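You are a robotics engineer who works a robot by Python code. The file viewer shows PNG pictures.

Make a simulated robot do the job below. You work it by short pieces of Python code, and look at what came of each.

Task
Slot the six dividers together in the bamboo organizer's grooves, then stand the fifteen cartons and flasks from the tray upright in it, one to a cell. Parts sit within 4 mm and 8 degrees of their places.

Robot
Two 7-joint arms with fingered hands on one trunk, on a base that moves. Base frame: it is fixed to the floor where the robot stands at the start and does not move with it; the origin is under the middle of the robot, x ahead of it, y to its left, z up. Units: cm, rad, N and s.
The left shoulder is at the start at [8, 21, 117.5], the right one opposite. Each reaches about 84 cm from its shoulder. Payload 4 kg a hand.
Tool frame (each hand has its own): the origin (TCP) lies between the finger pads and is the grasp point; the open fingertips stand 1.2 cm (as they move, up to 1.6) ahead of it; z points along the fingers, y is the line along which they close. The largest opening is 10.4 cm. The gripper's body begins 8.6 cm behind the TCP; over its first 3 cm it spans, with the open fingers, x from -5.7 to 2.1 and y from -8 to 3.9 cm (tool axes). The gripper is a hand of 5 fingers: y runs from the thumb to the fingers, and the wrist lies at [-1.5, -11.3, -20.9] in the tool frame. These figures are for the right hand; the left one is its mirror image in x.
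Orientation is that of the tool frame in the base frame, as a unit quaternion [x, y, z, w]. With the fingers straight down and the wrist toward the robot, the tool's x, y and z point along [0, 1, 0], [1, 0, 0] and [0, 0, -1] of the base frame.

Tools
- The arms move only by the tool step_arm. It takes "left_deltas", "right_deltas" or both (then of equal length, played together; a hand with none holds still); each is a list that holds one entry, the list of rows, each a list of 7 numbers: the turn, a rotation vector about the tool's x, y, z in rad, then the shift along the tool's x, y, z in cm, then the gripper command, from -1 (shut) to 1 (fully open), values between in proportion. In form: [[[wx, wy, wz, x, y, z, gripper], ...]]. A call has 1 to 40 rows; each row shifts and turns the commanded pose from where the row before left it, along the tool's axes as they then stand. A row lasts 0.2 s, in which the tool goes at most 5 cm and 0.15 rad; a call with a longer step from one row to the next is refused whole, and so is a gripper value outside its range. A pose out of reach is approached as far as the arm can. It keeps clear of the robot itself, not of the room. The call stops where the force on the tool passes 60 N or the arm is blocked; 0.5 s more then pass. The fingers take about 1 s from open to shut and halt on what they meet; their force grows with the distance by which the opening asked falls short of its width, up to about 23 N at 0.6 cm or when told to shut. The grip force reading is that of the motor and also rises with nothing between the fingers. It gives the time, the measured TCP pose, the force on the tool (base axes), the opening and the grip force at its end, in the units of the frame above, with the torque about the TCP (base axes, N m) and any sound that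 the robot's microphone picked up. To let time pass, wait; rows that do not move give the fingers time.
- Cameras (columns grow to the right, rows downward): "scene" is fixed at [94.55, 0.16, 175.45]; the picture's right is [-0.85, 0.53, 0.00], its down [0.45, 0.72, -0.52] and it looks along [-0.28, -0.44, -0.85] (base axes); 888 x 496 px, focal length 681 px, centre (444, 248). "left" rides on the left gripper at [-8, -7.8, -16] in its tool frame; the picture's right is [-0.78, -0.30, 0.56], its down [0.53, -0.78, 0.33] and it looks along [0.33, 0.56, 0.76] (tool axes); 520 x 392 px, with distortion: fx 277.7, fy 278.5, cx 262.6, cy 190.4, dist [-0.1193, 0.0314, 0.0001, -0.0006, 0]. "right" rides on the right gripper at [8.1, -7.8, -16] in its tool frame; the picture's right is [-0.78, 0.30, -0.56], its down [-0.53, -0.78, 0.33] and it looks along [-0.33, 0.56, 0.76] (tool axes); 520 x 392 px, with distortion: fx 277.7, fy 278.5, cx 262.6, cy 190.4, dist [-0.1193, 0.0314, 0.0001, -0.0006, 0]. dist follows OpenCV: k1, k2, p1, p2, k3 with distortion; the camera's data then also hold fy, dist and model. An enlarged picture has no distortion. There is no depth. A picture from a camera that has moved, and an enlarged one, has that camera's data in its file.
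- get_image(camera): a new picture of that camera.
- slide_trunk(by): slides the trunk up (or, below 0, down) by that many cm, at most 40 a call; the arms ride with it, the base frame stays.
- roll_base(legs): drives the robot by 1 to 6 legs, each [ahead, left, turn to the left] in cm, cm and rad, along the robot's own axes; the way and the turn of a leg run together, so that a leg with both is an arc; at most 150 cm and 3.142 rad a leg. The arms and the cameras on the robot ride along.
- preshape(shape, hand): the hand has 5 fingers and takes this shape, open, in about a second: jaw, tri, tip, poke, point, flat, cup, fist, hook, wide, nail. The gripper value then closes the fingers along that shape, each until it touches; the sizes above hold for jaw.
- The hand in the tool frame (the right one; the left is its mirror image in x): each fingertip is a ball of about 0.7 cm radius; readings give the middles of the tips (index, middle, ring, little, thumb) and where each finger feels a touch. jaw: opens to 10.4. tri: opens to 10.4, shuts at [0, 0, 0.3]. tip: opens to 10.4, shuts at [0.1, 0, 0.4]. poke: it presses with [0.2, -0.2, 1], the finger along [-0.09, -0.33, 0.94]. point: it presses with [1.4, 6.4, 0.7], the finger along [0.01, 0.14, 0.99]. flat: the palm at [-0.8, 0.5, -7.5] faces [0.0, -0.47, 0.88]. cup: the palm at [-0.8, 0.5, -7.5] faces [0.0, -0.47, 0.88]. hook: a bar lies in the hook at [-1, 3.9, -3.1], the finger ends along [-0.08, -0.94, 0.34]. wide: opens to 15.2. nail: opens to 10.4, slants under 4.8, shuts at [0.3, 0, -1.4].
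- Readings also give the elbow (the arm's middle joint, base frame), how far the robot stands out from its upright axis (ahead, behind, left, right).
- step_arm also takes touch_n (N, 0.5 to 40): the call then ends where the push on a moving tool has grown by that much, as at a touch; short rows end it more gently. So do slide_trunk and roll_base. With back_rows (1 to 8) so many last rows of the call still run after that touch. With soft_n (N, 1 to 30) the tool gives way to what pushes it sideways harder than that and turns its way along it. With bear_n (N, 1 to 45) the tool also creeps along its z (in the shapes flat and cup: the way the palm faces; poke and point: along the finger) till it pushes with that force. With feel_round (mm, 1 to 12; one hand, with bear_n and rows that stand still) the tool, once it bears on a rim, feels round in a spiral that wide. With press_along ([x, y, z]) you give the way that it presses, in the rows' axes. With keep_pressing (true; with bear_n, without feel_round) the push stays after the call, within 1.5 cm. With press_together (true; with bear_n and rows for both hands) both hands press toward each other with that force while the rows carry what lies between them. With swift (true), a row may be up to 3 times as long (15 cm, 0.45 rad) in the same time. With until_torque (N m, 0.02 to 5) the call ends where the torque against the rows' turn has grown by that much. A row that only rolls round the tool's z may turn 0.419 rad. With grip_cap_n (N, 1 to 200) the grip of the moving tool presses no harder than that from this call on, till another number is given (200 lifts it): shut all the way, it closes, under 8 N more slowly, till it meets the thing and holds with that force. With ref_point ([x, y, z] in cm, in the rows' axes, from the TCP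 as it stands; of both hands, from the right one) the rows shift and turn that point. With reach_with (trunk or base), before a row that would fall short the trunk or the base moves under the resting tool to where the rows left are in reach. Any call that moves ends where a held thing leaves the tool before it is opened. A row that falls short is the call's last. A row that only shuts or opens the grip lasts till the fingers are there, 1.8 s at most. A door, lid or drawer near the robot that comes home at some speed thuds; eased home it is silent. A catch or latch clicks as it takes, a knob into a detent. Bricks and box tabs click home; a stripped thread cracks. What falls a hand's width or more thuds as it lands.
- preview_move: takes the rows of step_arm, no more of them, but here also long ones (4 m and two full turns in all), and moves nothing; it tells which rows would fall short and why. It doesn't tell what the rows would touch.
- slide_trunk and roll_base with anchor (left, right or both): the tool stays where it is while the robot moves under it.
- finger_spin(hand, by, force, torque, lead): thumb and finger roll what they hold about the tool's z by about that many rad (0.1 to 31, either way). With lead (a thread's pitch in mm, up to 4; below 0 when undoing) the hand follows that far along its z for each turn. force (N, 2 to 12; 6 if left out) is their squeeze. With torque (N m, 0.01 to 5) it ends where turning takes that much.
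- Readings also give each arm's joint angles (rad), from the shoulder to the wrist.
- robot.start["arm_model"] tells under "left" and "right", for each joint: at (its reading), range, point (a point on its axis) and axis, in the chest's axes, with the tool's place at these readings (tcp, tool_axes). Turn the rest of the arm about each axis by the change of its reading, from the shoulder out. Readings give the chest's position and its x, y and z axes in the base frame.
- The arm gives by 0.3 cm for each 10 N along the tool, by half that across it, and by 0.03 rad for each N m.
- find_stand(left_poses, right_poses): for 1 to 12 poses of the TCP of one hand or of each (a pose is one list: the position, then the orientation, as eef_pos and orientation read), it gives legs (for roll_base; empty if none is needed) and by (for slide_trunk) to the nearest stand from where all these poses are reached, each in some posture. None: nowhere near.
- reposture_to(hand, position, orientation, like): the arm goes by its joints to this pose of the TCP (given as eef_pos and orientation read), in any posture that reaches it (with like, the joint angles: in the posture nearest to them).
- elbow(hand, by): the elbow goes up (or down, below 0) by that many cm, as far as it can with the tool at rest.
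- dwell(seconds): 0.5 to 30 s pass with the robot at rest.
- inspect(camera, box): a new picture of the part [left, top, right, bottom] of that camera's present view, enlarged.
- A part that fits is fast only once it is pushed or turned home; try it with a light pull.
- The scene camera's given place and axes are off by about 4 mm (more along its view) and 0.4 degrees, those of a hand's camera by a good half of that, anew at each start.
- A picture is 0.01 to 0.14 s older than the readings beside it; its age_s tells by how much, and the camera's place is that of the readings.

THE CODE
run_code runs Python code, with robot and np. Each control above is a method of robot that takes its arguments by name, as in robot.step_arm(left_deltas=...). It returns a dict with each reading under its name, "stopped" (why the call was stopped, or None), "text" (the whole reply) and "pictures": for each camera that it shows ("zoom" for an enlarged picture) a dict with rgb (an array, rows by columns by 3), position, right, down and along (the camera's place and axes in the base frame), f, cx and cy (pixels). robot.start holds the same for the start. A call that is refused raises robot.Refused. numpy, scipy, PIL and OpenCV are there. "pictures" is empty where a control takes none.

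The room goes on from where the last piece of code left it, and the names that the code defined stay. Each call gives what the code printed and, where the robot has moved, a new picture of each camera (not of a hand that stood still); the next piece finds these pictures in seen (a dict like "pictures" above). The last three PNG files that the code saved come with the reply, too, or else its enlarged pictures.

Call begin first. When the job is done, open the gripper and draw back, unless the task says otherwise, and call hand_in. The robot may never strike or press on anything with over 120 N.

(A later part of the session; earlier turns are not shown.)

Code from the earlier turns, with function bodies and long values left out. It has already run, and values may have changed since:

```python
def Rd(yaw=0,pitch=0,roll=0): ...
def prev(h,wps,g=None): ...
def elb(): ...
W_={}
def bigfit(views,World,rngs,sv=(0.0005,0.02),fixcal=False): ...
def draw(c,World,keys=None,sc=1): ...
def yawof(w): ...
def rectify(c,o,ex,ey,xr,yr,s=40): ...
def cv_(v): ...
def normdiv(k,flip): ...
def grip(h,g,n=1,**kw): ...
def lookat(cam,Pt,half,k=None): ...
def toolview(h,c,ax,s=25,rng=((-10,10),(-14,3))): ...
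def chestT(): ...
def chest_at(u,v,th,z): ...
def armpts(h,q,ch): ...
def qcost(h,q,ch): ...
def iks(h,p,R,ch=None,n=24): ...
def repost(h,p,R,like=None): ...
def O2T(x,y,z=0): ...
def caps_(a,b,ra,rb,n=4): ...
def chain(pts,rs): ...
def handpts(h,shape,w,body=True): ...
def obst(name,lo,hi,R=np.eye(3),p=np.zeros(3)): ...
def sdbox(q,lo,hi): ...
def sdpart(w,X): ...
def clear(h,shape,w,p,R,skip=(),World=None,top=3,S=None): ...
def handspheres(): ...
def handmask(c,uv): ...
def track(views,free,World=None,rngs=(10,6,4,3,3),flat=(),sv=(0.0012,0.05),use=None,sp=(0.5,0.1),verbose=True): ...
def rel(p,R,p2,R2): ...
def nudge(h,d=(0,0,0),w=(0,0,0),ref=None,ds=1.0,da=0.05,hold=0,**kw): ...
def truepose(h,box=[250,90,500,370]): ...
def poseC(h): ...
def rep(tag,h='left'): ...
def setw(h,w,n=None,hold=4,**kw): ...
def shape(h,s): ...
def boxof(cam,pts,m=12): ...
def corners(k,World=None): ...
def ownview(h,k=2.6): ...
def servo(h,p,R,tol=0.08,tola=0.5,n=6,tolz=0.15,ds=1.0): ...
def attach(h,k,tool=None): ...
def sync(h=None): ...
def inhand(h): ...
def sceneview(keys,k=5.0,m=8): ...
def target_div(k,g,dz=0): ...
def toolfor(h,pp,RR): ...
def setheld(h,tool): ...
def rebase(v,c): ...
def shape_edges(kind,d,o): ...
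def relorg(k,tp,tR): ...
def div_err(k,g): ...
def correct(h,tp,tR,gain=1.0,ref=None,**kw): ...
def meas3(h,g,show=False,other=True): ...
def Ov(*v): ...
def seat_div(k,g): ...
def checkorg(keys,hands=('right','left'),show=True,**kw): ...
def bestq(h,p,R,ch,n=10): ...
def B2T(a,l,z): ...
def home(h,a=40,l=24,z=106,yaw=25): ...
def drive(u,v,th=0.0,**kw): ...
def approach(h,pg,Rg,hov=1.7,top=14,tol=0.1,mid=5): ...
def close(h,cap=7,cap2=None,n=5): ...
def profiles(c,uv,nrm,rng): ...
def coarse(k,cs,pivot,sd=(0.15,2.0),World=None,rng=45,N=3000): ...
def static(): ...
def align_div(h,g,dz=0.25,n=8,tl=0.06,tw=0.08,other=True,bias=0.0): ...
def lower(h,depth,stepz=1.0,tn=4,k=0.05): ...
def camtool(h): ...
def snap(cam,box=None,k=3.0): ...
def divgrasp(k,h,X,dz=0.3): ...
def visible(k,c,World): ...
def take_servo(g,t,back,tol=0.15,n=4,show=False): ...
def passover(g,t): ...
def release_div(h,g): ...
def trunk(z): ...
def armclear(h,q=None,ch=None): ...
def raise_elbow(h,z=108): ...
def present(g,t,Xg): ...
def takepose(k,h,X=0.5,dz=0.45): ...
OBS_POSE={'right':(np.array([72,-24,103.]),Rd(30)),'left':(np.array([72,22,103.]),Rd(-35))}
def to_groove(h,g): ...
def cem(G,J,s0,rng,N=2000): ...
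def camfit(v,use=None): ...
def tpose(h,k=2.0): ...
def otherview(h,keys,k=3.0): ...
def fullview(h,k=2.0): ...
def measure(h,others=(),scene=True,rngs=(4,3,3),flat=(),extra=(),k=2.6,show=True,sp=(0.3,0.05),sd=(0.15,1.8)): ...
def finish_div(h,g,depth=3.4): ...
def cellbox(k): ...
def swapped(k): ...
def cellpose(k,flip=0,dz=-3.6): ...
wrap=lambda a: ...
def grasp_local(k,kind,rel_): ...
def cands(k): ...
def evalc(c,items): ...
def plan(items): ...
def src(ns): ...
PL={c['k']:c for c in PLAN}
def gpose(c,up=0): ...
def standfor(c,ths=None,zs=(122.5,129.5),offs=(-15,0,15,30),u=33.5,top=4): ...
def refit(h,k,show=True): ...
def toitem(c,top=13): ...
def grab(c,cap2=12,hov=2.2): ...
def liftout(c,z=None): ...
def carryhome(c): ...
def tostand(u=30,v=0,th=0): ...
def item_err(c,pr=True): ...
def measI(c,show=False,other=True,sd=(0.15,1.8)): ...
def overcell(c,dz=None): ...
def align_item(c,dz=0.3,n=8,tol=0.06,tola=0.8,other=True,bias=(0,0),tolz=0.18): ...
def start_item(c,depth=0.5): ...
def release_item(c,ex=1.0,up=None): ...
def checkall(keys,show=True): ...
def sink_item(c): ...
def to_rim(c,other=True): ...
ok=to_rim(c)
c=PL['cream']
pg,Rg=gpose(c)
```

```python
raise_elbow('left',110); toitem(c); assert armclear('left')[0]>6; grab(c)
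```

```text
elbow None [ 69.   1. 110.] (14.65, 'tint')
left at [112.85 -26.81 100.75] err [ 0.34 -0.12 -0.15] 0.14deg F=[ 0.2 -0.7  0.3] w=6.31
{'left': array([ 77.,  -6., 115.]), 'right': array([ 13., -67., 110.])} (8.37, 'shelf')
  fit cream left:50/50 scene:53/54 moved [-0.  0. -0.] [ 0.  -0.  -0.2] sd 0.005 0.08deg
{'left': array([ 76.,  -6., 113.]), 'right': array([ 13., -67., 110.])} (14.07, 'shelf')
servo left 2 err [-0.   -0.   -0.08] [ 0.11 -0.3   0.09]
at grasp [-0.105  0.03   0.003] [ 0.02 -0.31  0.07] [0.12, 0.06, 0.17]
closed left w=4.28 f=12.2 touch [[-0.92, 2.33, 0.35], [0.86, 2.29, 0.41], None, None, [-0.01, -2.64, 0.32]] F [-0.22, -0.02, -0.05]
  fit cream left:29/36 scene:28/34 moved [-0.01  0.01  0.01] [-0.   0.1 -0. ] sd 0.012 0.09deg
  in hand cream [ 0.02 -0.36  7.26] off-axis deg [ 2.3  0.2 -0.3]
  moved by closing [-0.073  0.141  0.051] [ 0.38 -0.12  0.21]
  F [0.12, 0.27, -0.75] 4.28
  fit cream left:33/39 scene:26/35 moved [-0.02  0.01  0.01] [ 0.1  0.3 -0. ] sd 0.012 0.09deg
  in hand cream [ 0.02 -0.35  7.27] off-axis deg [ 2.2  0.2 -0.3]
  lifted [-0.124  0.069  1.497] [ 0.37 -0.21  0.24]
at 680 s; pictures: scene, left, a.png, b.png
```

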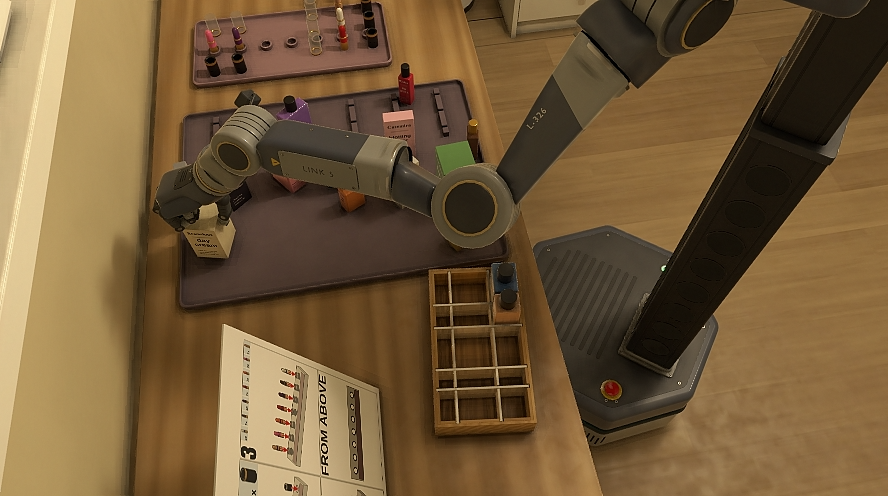

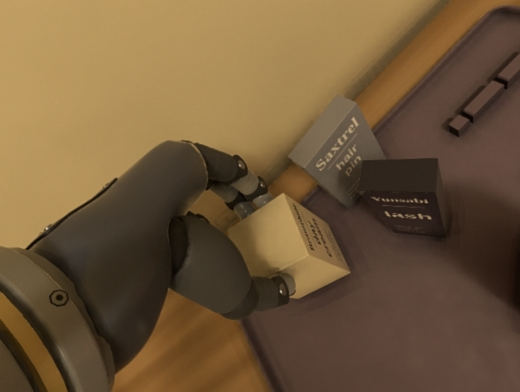

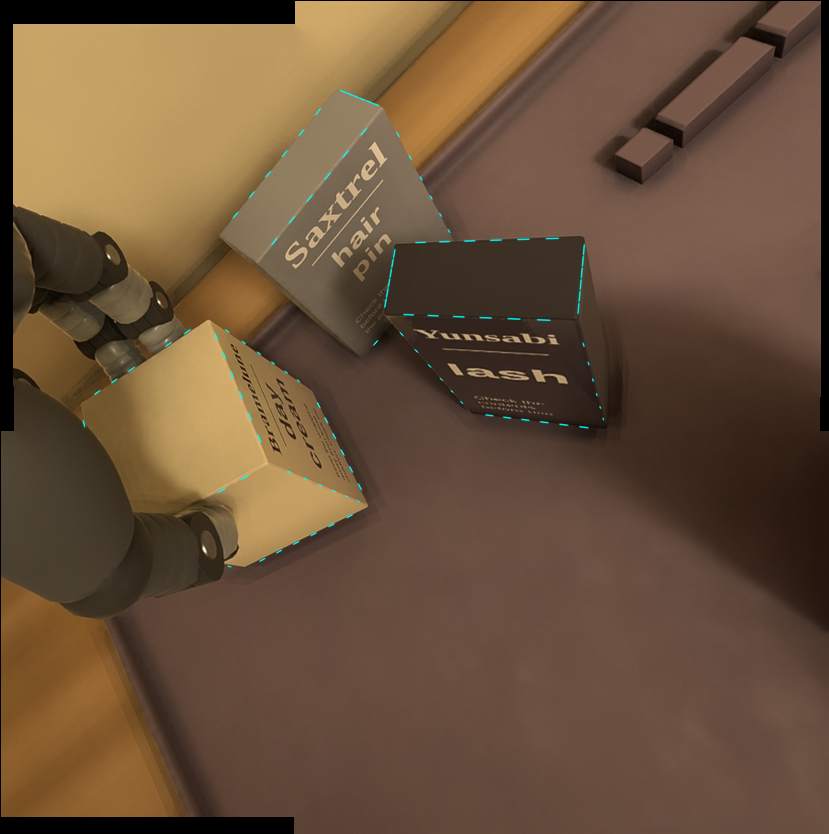

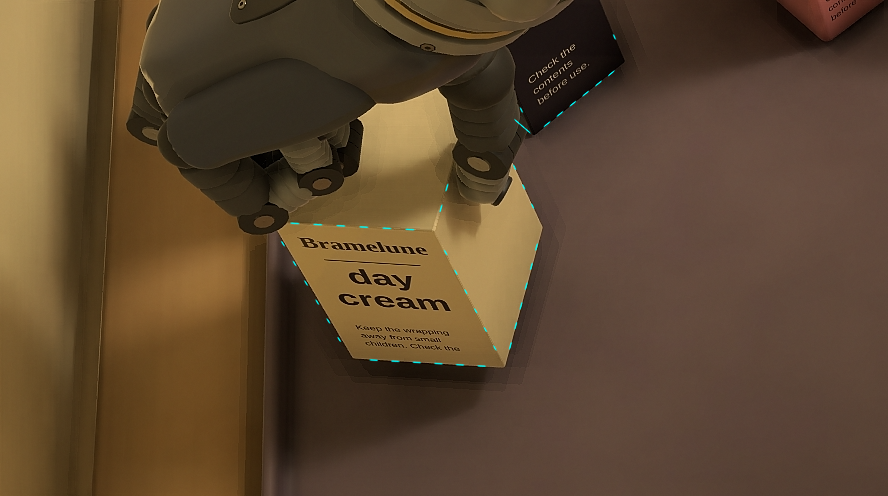

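```python
import io,contextlib
class Q:
    def __init__(s,keep=('ERR','SEAT','STOP','>>',' F ','lower','in hand','Error','closed','setw','servo','drive','at grasp','lifted','moved by')): s.keep=keep
    def __enter__(s): s.b=io.StringIO(); s.c=contextlib.redirect_stdout(s.b); s.c.__enter__()
    def __exit__(s,*a):
        s.c.__exit__(*a); L=s.b.getvalue().split('\n')
        last=max([i for i,l in enumerate(L) if l.startswith('  fit') and not l.startswith('  fit org')]+[-1])
        print('\n'.join(l for i,l in enumerate(L) if l and (i>=last or not l.startswith('  fit'))))
OBS_POSE['right']=(np.array([72.,-32,103]),Rd(30))
with Q():
    liftout(c); carryhome(c); tostand(); overcell(c)
    ok=to_rim(c); print(ok)
    if ok: start_item(c)
```

```text
left at [ 79.47 -35.14 106.1 ] err [-0.27 -0.22  0.1 ] 0.27deg F=[-0.  -0.4 -1.2] w=4.24
drive None [ 33.8 -28.2] -0.7
drive None [29.9  0.8] -0.3
right at [ 71.84 -32.31 102.94] err [-0.16 -0.31 -0.06] 0.36deg F=[ 0.8 -0.6  0.2] w=4.56
left at [ 74.4  -10.42 101.78] err [0.07 0.08 0.01] 0.12deg F=[ 0.2  0.2 -1.7] w=4.22
left at [ 74.35 -10.6   98.65] err [ 0.02 -0.11 -0.11] 0.30deg F=[ 0.5 -0.3 -1.3] w=4.29
{'left': array([ 63.,  27., 114.]), 'right': array([ 36., -43., 110.])} (23.95, 'shelf') [0.162, 1.047, -1.244, 1.304, 1.428, -1.183, -0.745]
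  in hand cream [ 0.02 -0.29  7.36] off-axis deg [ 1.7 -0.3 -0.3]
  ERR cream [-0.04 -0.01  7.03] deg [-0.6  0.7  0. ] margins [0.07 0.16 0.14 0.16]
  in hand cream [ 0.01 -0.29  7.35] off-axis deg [ 1.6 -0.3 -0.3]
  ERR cream [-0.15  0.04  6.28] deg [-0.2 -0.1  0. ] margins [-0.03  0.27  0.19  0.11]
  in hand cream [ 0.02 -0.29  7.36] off-axis deg [ 1.7 -0.3 -0.2]
  ERR cream [ 0.04 -0.09  6.14] deg [-0.  -0.2 -0. ] margins [0.16 0.08 0.06 0.24]
  in hand cream [ 0.02 -0.28  7.38] off-axis deg [ 1.7 -0.3 -0.3]
  ERR cream [0.07 0.12 4.03] deg [ 0.1 -0.1 -0.1] margins [0.18 0.05 0.27 0.03]
  in hand cream [ 0.01 -0.29  7.36] off-axis deg [ 1.7 -0.4 -0.2]
  ERR cream [-0.1   0.04  1.75] deg [ 0.1 -0.  -0.1] margins [0.02 0.21 0.18 0.11]
  in hand cream [ 0.02 -0.29  7.38] off-axis deg [ 1.8 -0.3 -0.1]
  ERR cream [-0.05  0.06  0.48] deg [ 0.2 -0.1 -0.3] margins [0.06 0.16 0.2  0.08]
  in hand cream [ 0.02 -0.29  7.37] off-axis deg [ 1.7 -0.3 -0. ]
  ERR cream [-0.04  0.04  0.36] deg [ 0.2 -0.1 -0.3] margins [0.07 0.15 0.17 0.1 ]
True
  F [ 0.05 -0.2  -0.73]
  fit cream left:24/26 right:19/23 moved [ 0.02  0.01 -0.01] [ 0.  -0.1  0.1] sd 0.020 0.18deg
  fit org left:19/20 scene:61/64 right:69/74 moved [ 0. -0. -0.] [-0. -0.  0.] sd 0.003 0.02deg
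  in hand cream [ 0.02 -0.37  7.36] off-axis deg [ 2.5 -0.3 -0. ]
  ERR cream [ 0.05  0.02 -0.58] deg [ 0.9 -0.1 -0.3] margins [0.15 0.06 0.15 0.12]
at 706 s; pictures: scene, right, left, a.png, b.png, c.png
```

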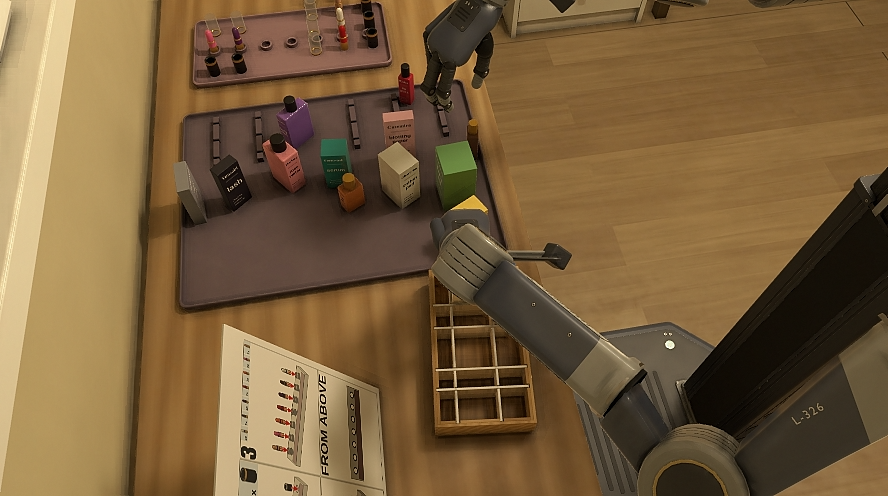

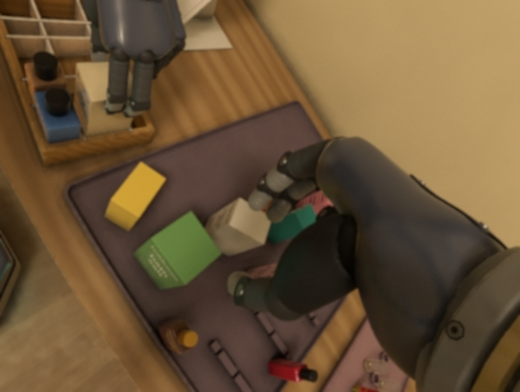

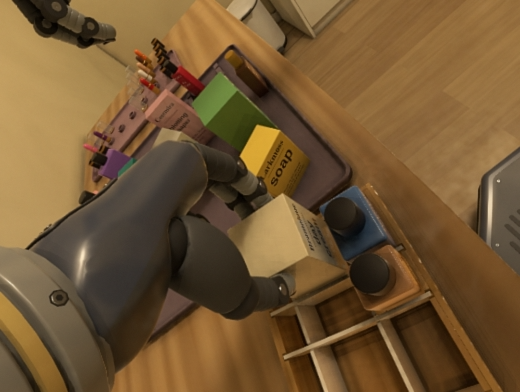

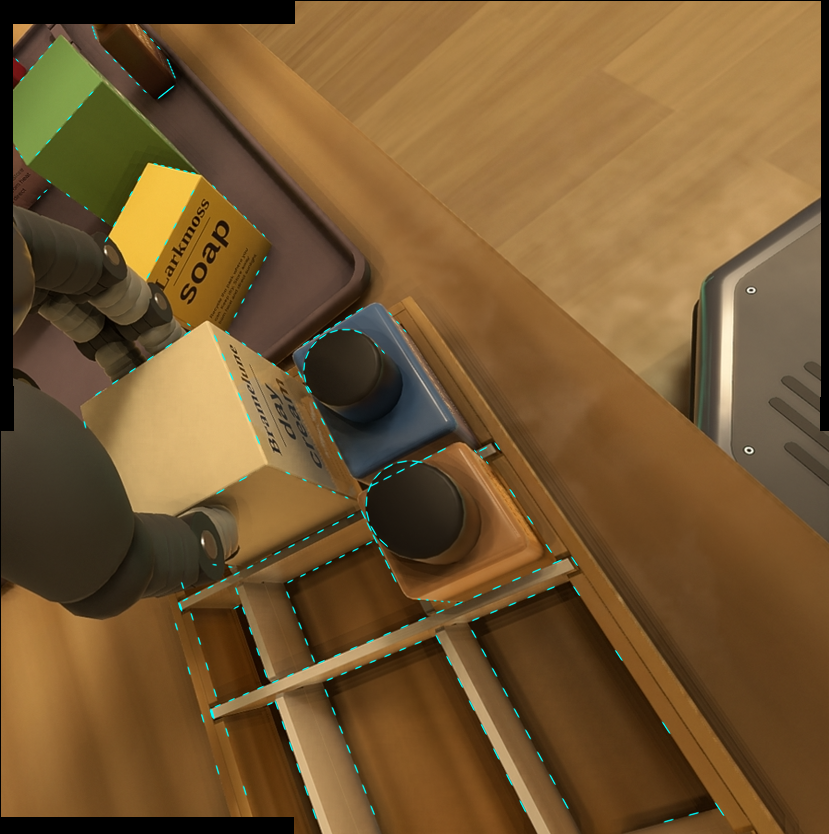

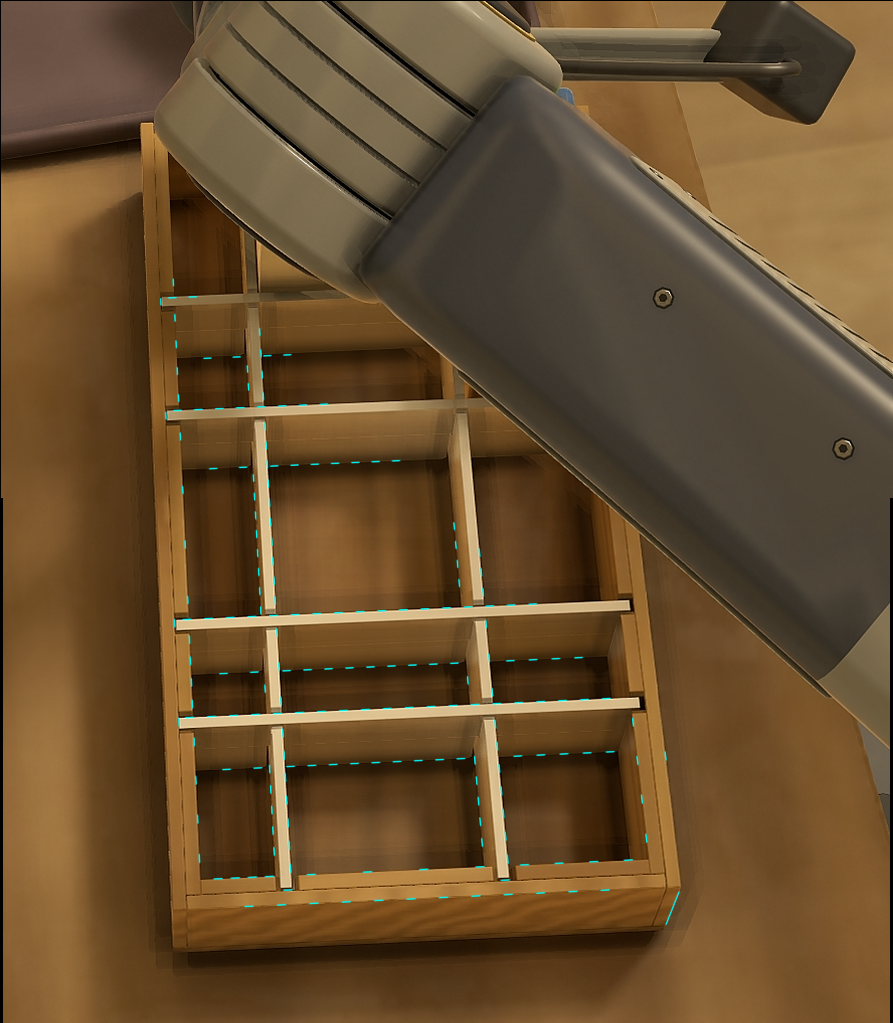

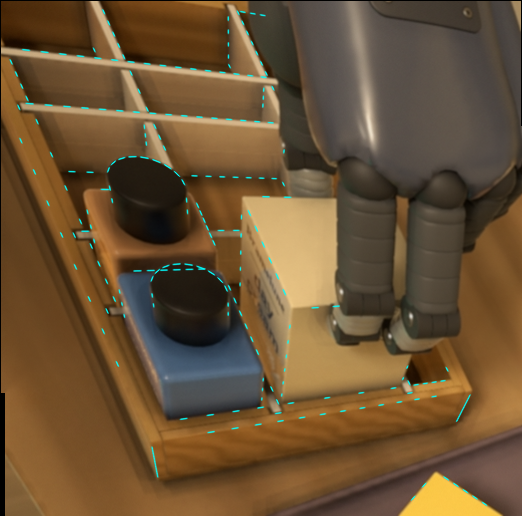

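```python
with Q():
    sink_item(c); release_item(c)
    home('left')
c=PL['orange']; pg,Rg=gpose(c); print(clear('right','tri',c['wd']+1.4,pg,Rg,skip=['orange']))
print(prev('right',[(pg+[0,0,13],Rg),(pg,Rg)])); print(elb())
```

```text
lower 0.65 [-0.2  0.1 -1.5] [ 0.6  0.4 -1. ]
   lower 1.3 [ 0.   0.2 -0.9] [-0.3  0.1 -1.3]
  in hand cream [ 0.03 -0.42  7.36] off-axis deg [ 2.9 -0.2  0. ]
  ERR cream [ 0.01  0.02 -1.81] deg [ 1.4 -0.1 -0.4] margins [0.11 0.1  0.12 0.16]
   lower 0.65 [-0.2 -0.1 -1.1] [-0.7 -0.3 -0.9]
   lower 1.3 [-0.   0.2 -0.9] [-0.7  0.6 -0.9]
   lower 1.64 [-0.1 -0.1 -0.7] [-0.2  0.1 -0.9]
  in hand cream [ 0.03 -0.41  7.35] off-axis deg [ 2.7 -0.2 -0.4]
  ERR cream [ 0.12  0.   -3.36] deg [ 1.2 -0.2  0. ] margins [0.22 0.01 0.08 0.22]
setw left w=5.96 f=0.1 [[-0.88, 3.64, 0.32], [0.9, 3.78, 0.38], [2.45, -0.75, -5.54], [3.71, -0.85, -6.23], [0.1, -3.82, 0.26]]
  fit cream scene:3/3 right:32/33 left:35/35 moved [ 0.09 -0.06  0.06] [ 0.2 -0.  -0.1] sd 0.023 0.17deg
  SEAT cream [ 0.1  -0.05  0.06] [ 0.2  0.  -0.1]
left at [ 70.13  24.5  106.08] err [ 0.08 -0.06  0.08] 0.34deg F=[0.  0.  1.2] w=5.96
[(1.59, 'white'), (1.81, 'teal'), (4.29, 'rose')]
every row is in reach
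{'left': array([ 39.,  45., 111.]), 'right': array([ 36., -43., 110.])}
at 723 s; pictures: scene, left, a.png, b.png, c.png
```

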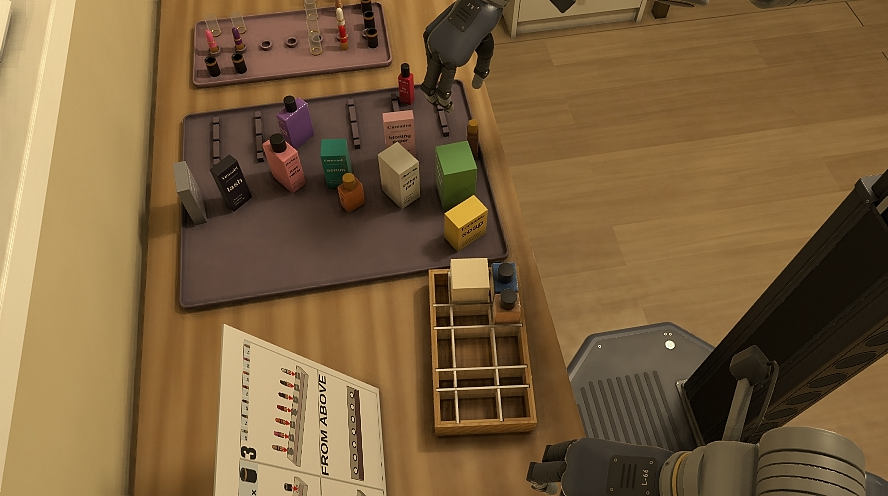

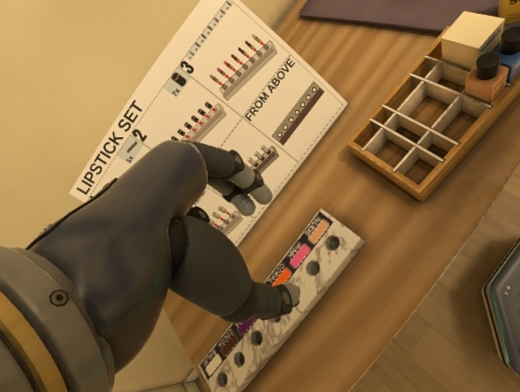

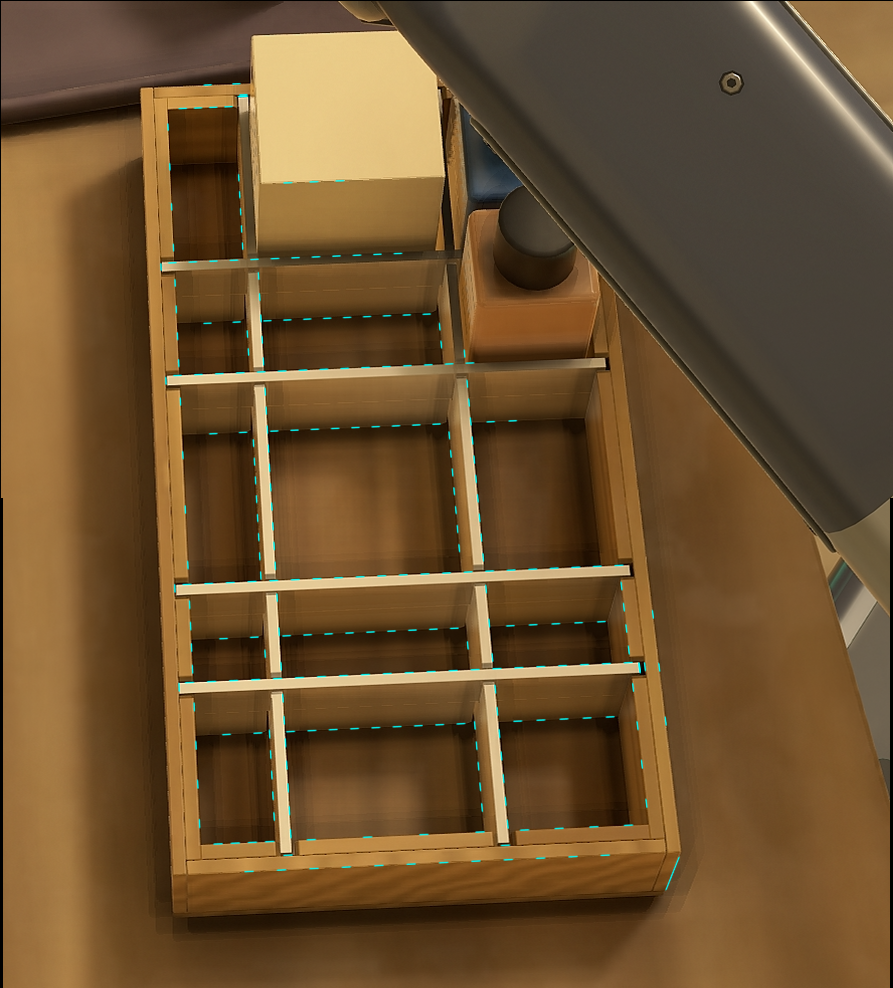

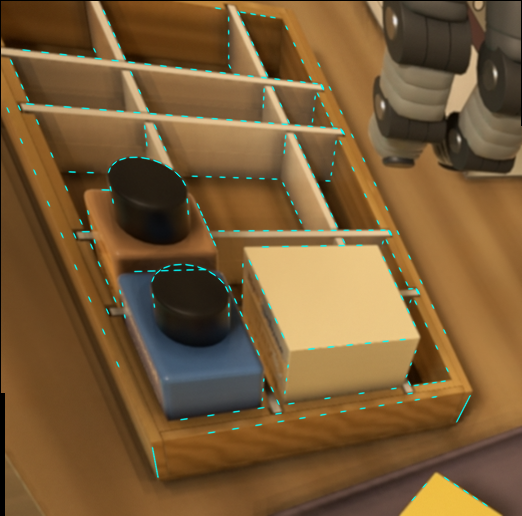

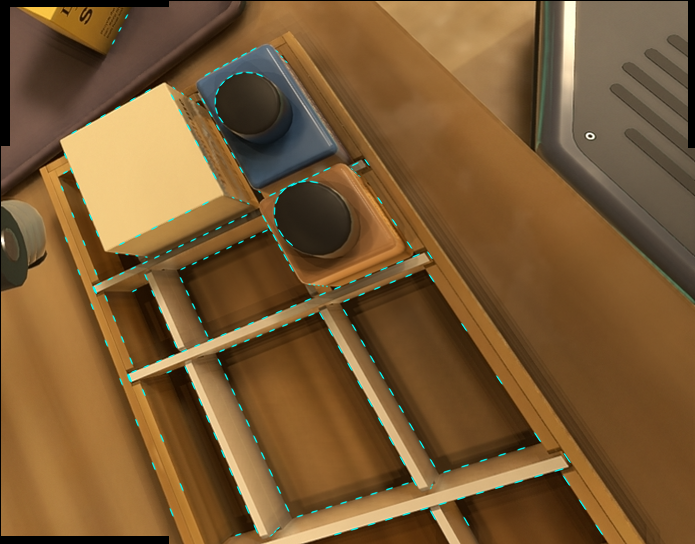

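```python
with Q():
    toitem(c); grab(c,cap2=10)
```

```text
setw right w=3.57 f=0.1 [[0.94, 2.34, 0.34], [-0.93, 2.36, 0.31], [-2.5, -0.69, -5.51], [-3.62, -0.77, -6.25], [0.04, -2.5, 0.27]]
right at [ 90.14 -31.32 100.11] err [ 0.11  0.2  -0.21] 0.43deg F=[ 0.2 -0.5 -0.3] w=3.57
{'left': array([ 40.,  45., 111.]), 'right': array([ 53., -43., 115.])} (18.95, 'shelf')
{'left': array([ 40.,  45., 111.]), 'right': array([ 52., -41., 113.])} (18.32, 'pink')
servo right 2 err [-0.1  -0.01 -0.03] [ 0.31  0.32 -0.07]
at grasp [ 0.012 -0.105 -0.052] [ 0.26  0.28 -0.05] [0.03, -0.1, -0.39]
closed right w=1.05 f=8.8 touch [[0.6, 0.7, 0.46], [-0.47, 0.79, 0.35], None, None, [-0.07, -1.03, 0.29]] F [0.02, -0.21, 0.44]
  in hand orange [ 0.04 -0.27  6.73] off-axis deg [ 2.1 -0.3 11.7]
  moved by closing [-0.087 -0.108 -0.012] [0.07 0.31 3.19]
  F [0.05, 0.0, -0.55] 1.01
  fit orange right:31/31 scene:30/31 moved [-0.   -0.02 -0.02] [-0.2 -0.1 -0.4] sd 0.012 0.30deg
  in hand orange [ 0.08 -0.35  6.75] off-axis deg [ 2.8 -0.1 12.4]
  lifted [-0.212  0.059  1.55 ] [-0.07  1.02  2.45]
at 737 s; pictures: scene, right, a.png, b.png
```

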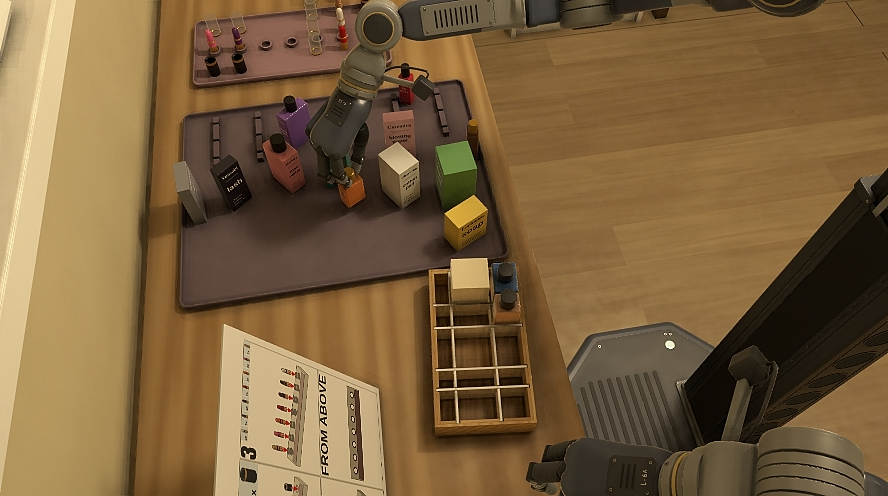

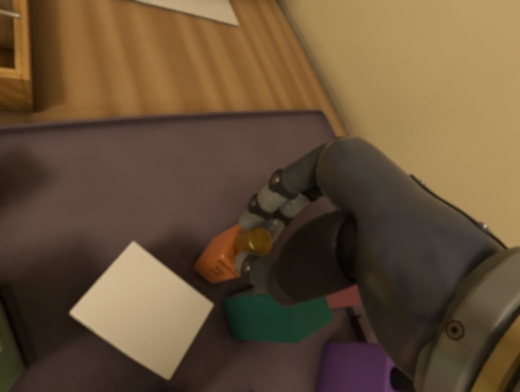

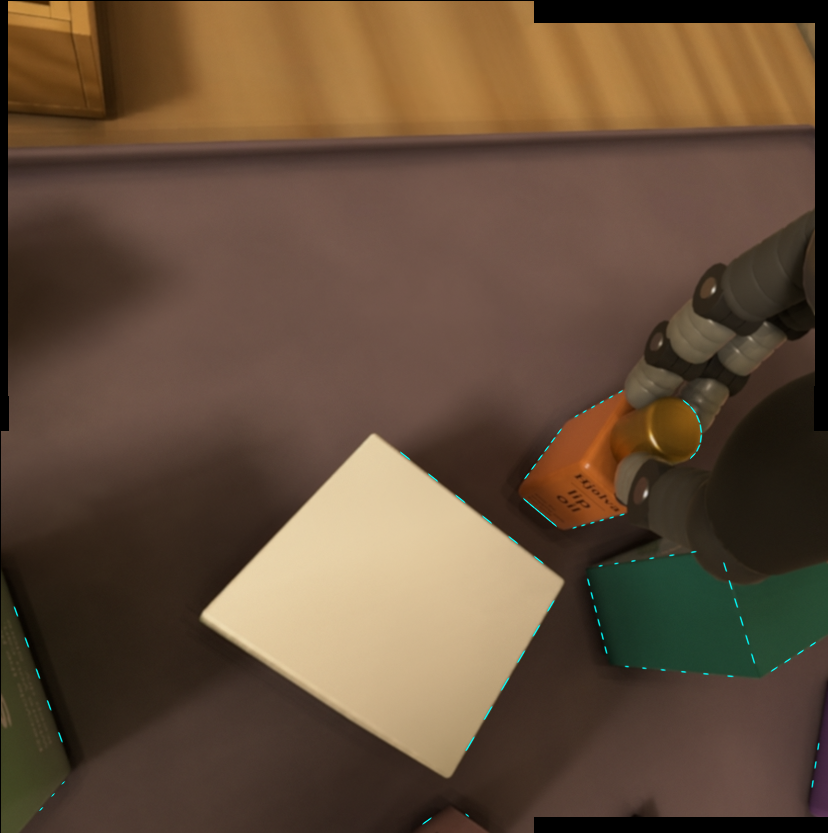

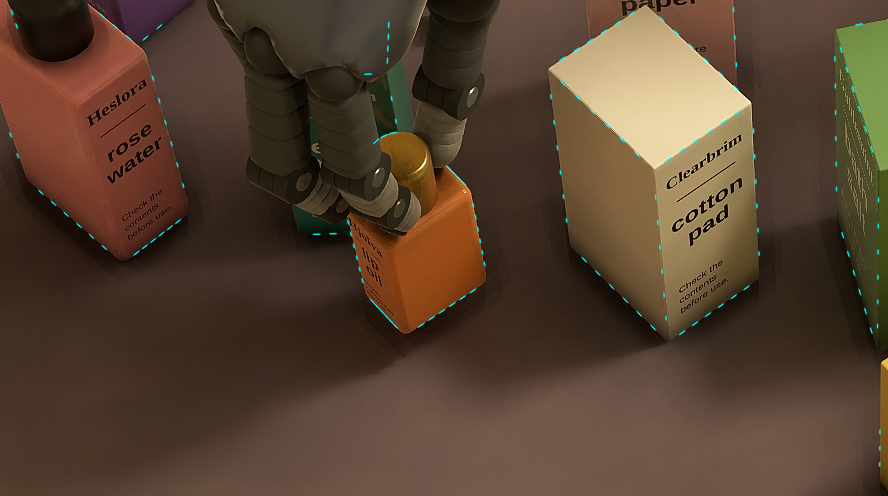

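```python
def setobs(c):
    v=cellpose(c['k'])[0][1]
    OBS_POSE['left']=(np.array([72.,max(22,v+25),103]),Rd(-35)); OBS_POSE['right']=(np.array([72.,min(-27,v-22),103]),Rd(30))
def deliver(c):
    setobs(c); overcell(c); ok=to_rim(c); print('aligned',ok)
    if ok: start_item(c)
with Q():
    liftout(c); deliver(c)
```

```text
left at [ 71.69  29.76 103.02] err [-0.31  0.33  0.02] 0.27deg F=[ 0.1  0.5 -0.3] w=5.96
right at [ 71.05   4.3  101.13] err [-0.22 -0.07 -0.12] 0.56deg F=[-0.5 -1.3  0. ] w=1.01
right at [71.56  4.53 98.11] err [ 0.29  0.16 -0.13] 0.28deg F=[-0.2  0.2 -0.1] w=1.09
{'left': array([ 37.,  45., 110.]), 'right': array([ 57., -26., 108.])} (15.0, 'green') [0.178, 0.754, -1.389, 1.857, 0.108, -1.7, 1.21]
  in hand orange [-0.13 -0.29  6.77] off-axis deg [ 2.  -1.7  9.9]
  ERR orange [0.36 0.01 7.04] deg [-1.2 -0.8  2.4] margins [ 0.45 -0.28  0.04  0.01]
  in hand orange [-0.02 -0.26  6.73] off-axis deg [ 1.8 -1.  12.9]
  ERR orange [-0.01 -0.04  6.32] deg [ 0.6 -0.2 -3.3] margins [ 0.06  0.07 -0.04  0.04]
  in hand orange [-0.05 -0.21  6.77] off-axis deg [ 1.6 -1.2 12.6]
  ERR orange [-0.01  0.05  6.23] deg [ 0.3 -0.3 -0.8] margins [0.11 0.13 0.13 0.03]
  in hand orange [-0.06 -0.21  6.77] off-axis deg [ 1.5 -1.3 12.3]
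  ERR orange [ 0.   -0.03  4.07] deg [ 0.1 -0.5 -0.5] margins [0.13 0.12 0.05 0.12]
  in hand orange [-0.06 -0.26  6.75] off-axis deg [ 2.1 -1.3 11.5]
  ERR orange [-0.06  0.05  1.8 ] deg [0.1 0.1 0.3] margins [0.07 0.18 0.15 0.04]
  in hand orange [-0.05 -0.27  6.74] off-axis deg [ 2.2 -1.3 11.5]
  ERR orange [0.02 0.09 0.58] deg [0.1 0.1 0.2] margins [0.15 0.11 0.19 0.  ]
  in hand orange [-0.06 -0.25  6.76] off-axis deg [ 2.1 -1.3 11.5]
  ERR orange [0.07 0.01 0.37] deg [0.2 0.1 0.2] margins [0.2  0.05 0.1  0.09]
  in hand orange [-0.05 -0.26  6.75] off-axis deg [ 2.2 -1.3 11.5]
  ERR orange [-0.06 -0.15  0.31] deg [-0.4  0.2  0.3] margins [ 0.07  0.19 -0.05  0.24]
  in hand orange [-0.05 -0.26  6.74] off-axis deg [ 2.1 -1.4 11.6]
  ERR orange [-0.08  0.04  0.35] deg [-0.   0.2 -0.3] margins [0.04 0.21 0.13 0.06]
  in hand orange [-0.05 -0.26  6.75] off-axis deg [ 2.1 -1.3 11.5]
  ERR orange [ 0.06 -0.08  0.25] deg [-0.1 -0.1  0.2] margins [0.19 0.08 0.02 0.17]
  in hand orange [-0.05 -0.27  6.75] off-axis deg [ 2.2 -1.3 11.6]
  ERR orange [0.04 0.04 0.29] deg [-0.1 -0.2  0.2] margins [0.17 0.09 0.13 0.06]
aligned True
  F [ 0.33  0.09 -0.27]
  fit orange right:19/19 scene:16/19 left:22/23 moved [-0.01 -0.01  0.02] [-0.1  0.1 -0.3] sd 0.018 0.40deg
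  fit org right:49/55 scene:71/77 left:81/89 moved [ 0. -0.  0.] [ 0.  0. -0.] sd 0.003 0.02deg
  in hand orange [-0.07 -0.25  6.71] off-axis deg [ 1.9 -1.9 11.5]
  ERR orange [ 0.07 -0.02 -0.34] deg [-0.6 -0.5  0.3] margins [0.2  0.06 0.08 0.11]
at 757 s; pictures: scene, right, left, a.png, b.png, c.png
```

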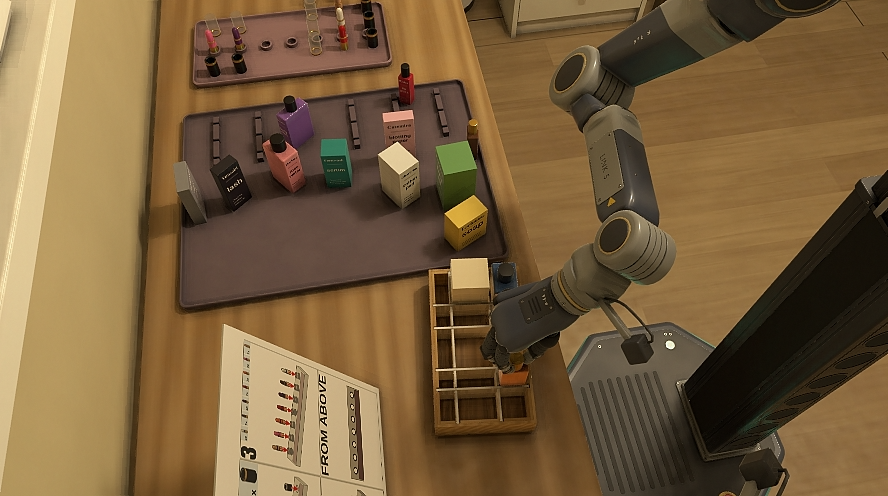

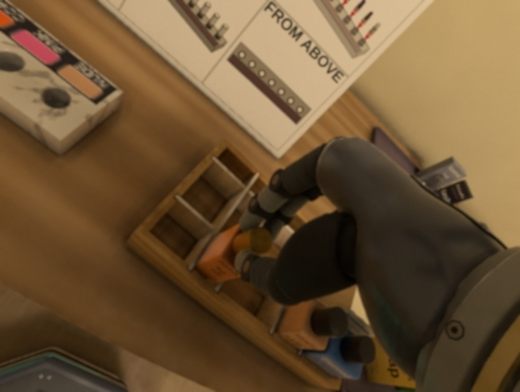

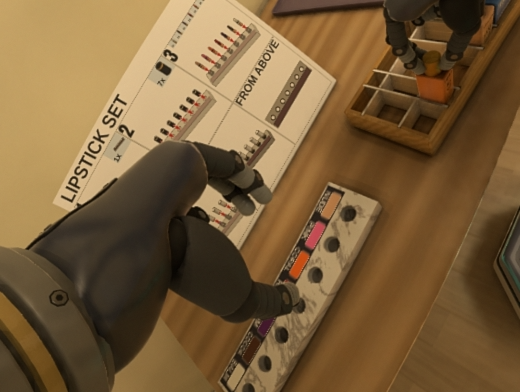

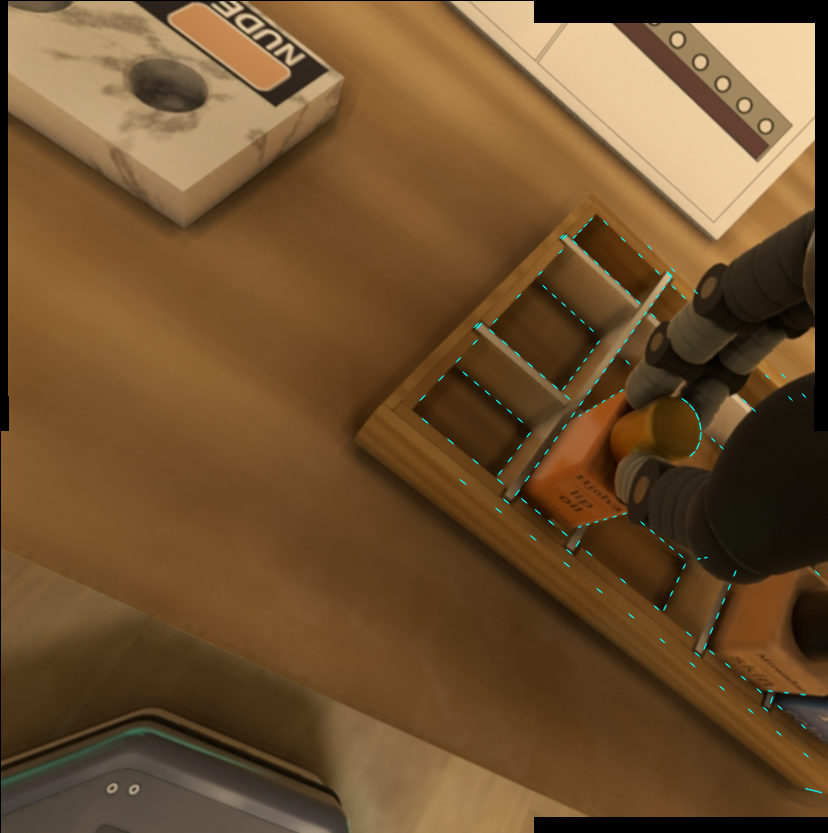

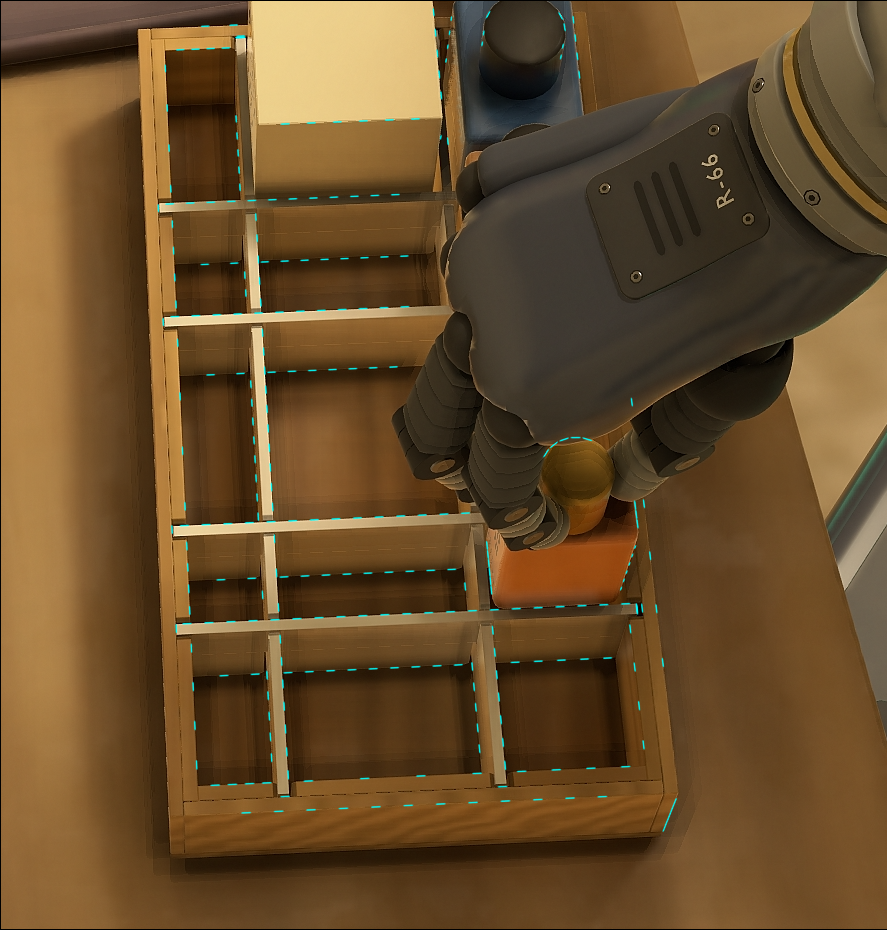

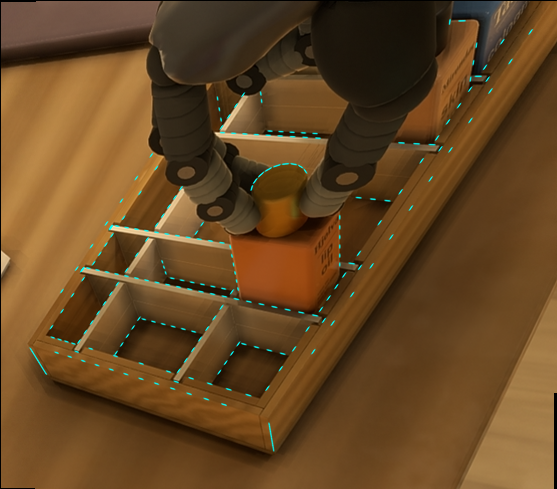

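```python
with Q():
    sink_item(c); release_item(c)
    home('left'); home('right')
for k in ['brown','red','yellow','teal']:
    c=PL[k]; pg,Rg=gpose(c); print(k,c['h'],clear(c['h'],'tri',c['wd']+1.4,pg,Rg,skip=[k])); standfor(c,zs=(129.5,))
```

```text
lower 0.65 [-0.2  0.1 -0.4] [ 0.6 -0.6 -0.6]
   lower 1.3 [-0.1  0.2 -0.4] [-0.4 -1.  -0.4]
  in hand orange [-0.08 -0.27  6.7 ] off-axis deg [ 2.  -1.9 11.6]
  ERR orange [ 0.   -0.04 -1.73] deg [-0.6 -0.4  0.3] margins [0.12 0.14 0.08 0.11]
   lower 0.65 [-0.4 -0.1 -0. ] [-0.3 -0.2 -0.3]
   lower 1.3 [-0.  -0.1 -0.2] [ 0.1 -0.4  0.5]
   lower 1.72 [-0.1 -0.1 -0.2] [ 0.7 -1.  -0.5]
  in hand orange [-0.09 -0.29  6.68] off-axis deg [ 2.2 -2.1 11.8]
  ERR orange [-0.01  0.05 -3.47] deg [-0.8 -0.3 -0. ] margins [0.11 0.15 0.2  0.01]
setw right w=2.82 f=0.0 [[0.81, 2.19, 0.39], [-0.78, 2.09, 0.46], [-2.54, -0.64, -5.59], [-3.57, -0.8, -6.14], [-0.03, -2.15, 0.35]]
  fit orange scene:22/26 right:19/24 left:20/23 moved [0.02 0.11 0.08] [0.2 0.1 0.3] sd 0.023 0.41deg
  SEAT orange [0.02 0.12 0.08] [0.2 0.1 0.3]
left at [ 69.79  24.15 105.98] err [-0.27 -0.4  -0.02] 0.38deg F=[ 0.8 -0.6  0.4] w=5.96
right at [ 69.56 -23.45 105.6 ] err [-0.24 -0.   -0.4 ] 0.47deg F=[-0.3 -0.  -0.3] w=2.82
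brown left [(2.3, 'green'), (4.65, 'pink'), (6.25, 'comb72')]
   0.33 30 -42.0 0 129.5 [ 48.  -2. 108.] (15.32, 'green') [ 0.99  0.73 -1.99  1.89  0.37 -0.93  0.47]
   0.26 30 -72.0 0 129.5 [ 64. -58. 117.] (15.33, 'green') [-0.21  1.13  1.99  1.68 -0.6  -1.75 -2.41]
   0.17 30 -57.0 0 129.5 [ 38. -49. 103.] (15.32, 'green') [-1.43  0.43  2.02  1.92  0.28 -1.58 -1.36]
   0.17 30 -27.0 0 129.5 [ 40.  -9. 100.] (15.32, 'green') [-0.96  0.21  0.16  1.6  -0.08 -1.13  0.07]
red right [(5.71, 'lipsticks'), (6.02, 'comb80'), (7.01, 'comb72')]
   0.9 30 -67.0 0 129.5 [ 60. -92. 110.] (8.98, 'lipsticks') [ 0.08  0.88 -1.38  1.24  0.75 -0.83  0.18]
   0.85 30 -52.0 0 129.5 [ 48. -81. 103.] (8.26, 'lipsticks') [ 0.53  0.49 -1.1   1.51  0.71 -1.1  -0.43]
   0.56 30 -22.0 0 129.5 [ 42. -61. 106.] (8.8, 'lipsticks') [ 1.21  0.68 -1.13  1.31  1.23 -1.35 -1.19]
   0.38 30 -37.0 0 129.5 [ 48. -81. 113.] (8.97, 'lipsticks') [ 1.09  0.97 -1.74  1.54  1.35 -0.81 -0.61]
yellow left [(0.28, 'green'), (4.31, 'white'), (5.08, 'cream')]
   0.66 30 -7.0 0 129.5 [ 46.   8. 101.] (11.47, 'tint') [-0.66  0.4  -0.02  1.32  0.3  -1.1  -0.46]
   0.41 30 -22.0 0 129.5 [ 44.   6. 101.] (11.59, 'tint') [ 0.65  0.35 -1.2   1.6   0.67 -1.13 -0.57]
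   0.16 30 -37.0 0 129.5 [ 40. -16. 100.] (11.79, 'blue') [ 0.04  0.14  0.16  1.63  0.63 -1.56 -1.23]
   0.09 30 -52.0 0 129.5 [ 41. -21. 101.] (12.13, 'blue') [ 1.17  0.42 -0.81  1.42  0.98 -1.61 -1.4 ]
teal right [(2.79, 'rose'), (5.71, 'white'), (6.87, 'comb88')]
   0.73 33.5 -57.0 20 129.5 [ 62. -53. 114.] (13.66, 'purple') [-0.56  1.03  1.26  0.76 -0.29 -1.23 -1.45]
   0.72 33.5 -42.0 20 129.5 [ 70. -70. 113.] (10.77, 'lipsticks') [ 0.74  0.99 -1.46  1.09  1.55 -0.93 -0.94]
   0.72 33.5 -63.0 40 129.5 [ 73. -73. 107.] (5.99, 'lipsticks') [ 0.56  0.77 -0.88  1.02  0.98 -1.02 -0.69]
   0.64 33.5 -38.0 0 129.5 [ 62. -53. 108.] (12.19, 'lipsticks') [-0.25  0.85  0.18  0.68  0.53 -1.37 -1.39]
at 775 s; pictures: scene, right, left, a.png, b.png, c.png
```

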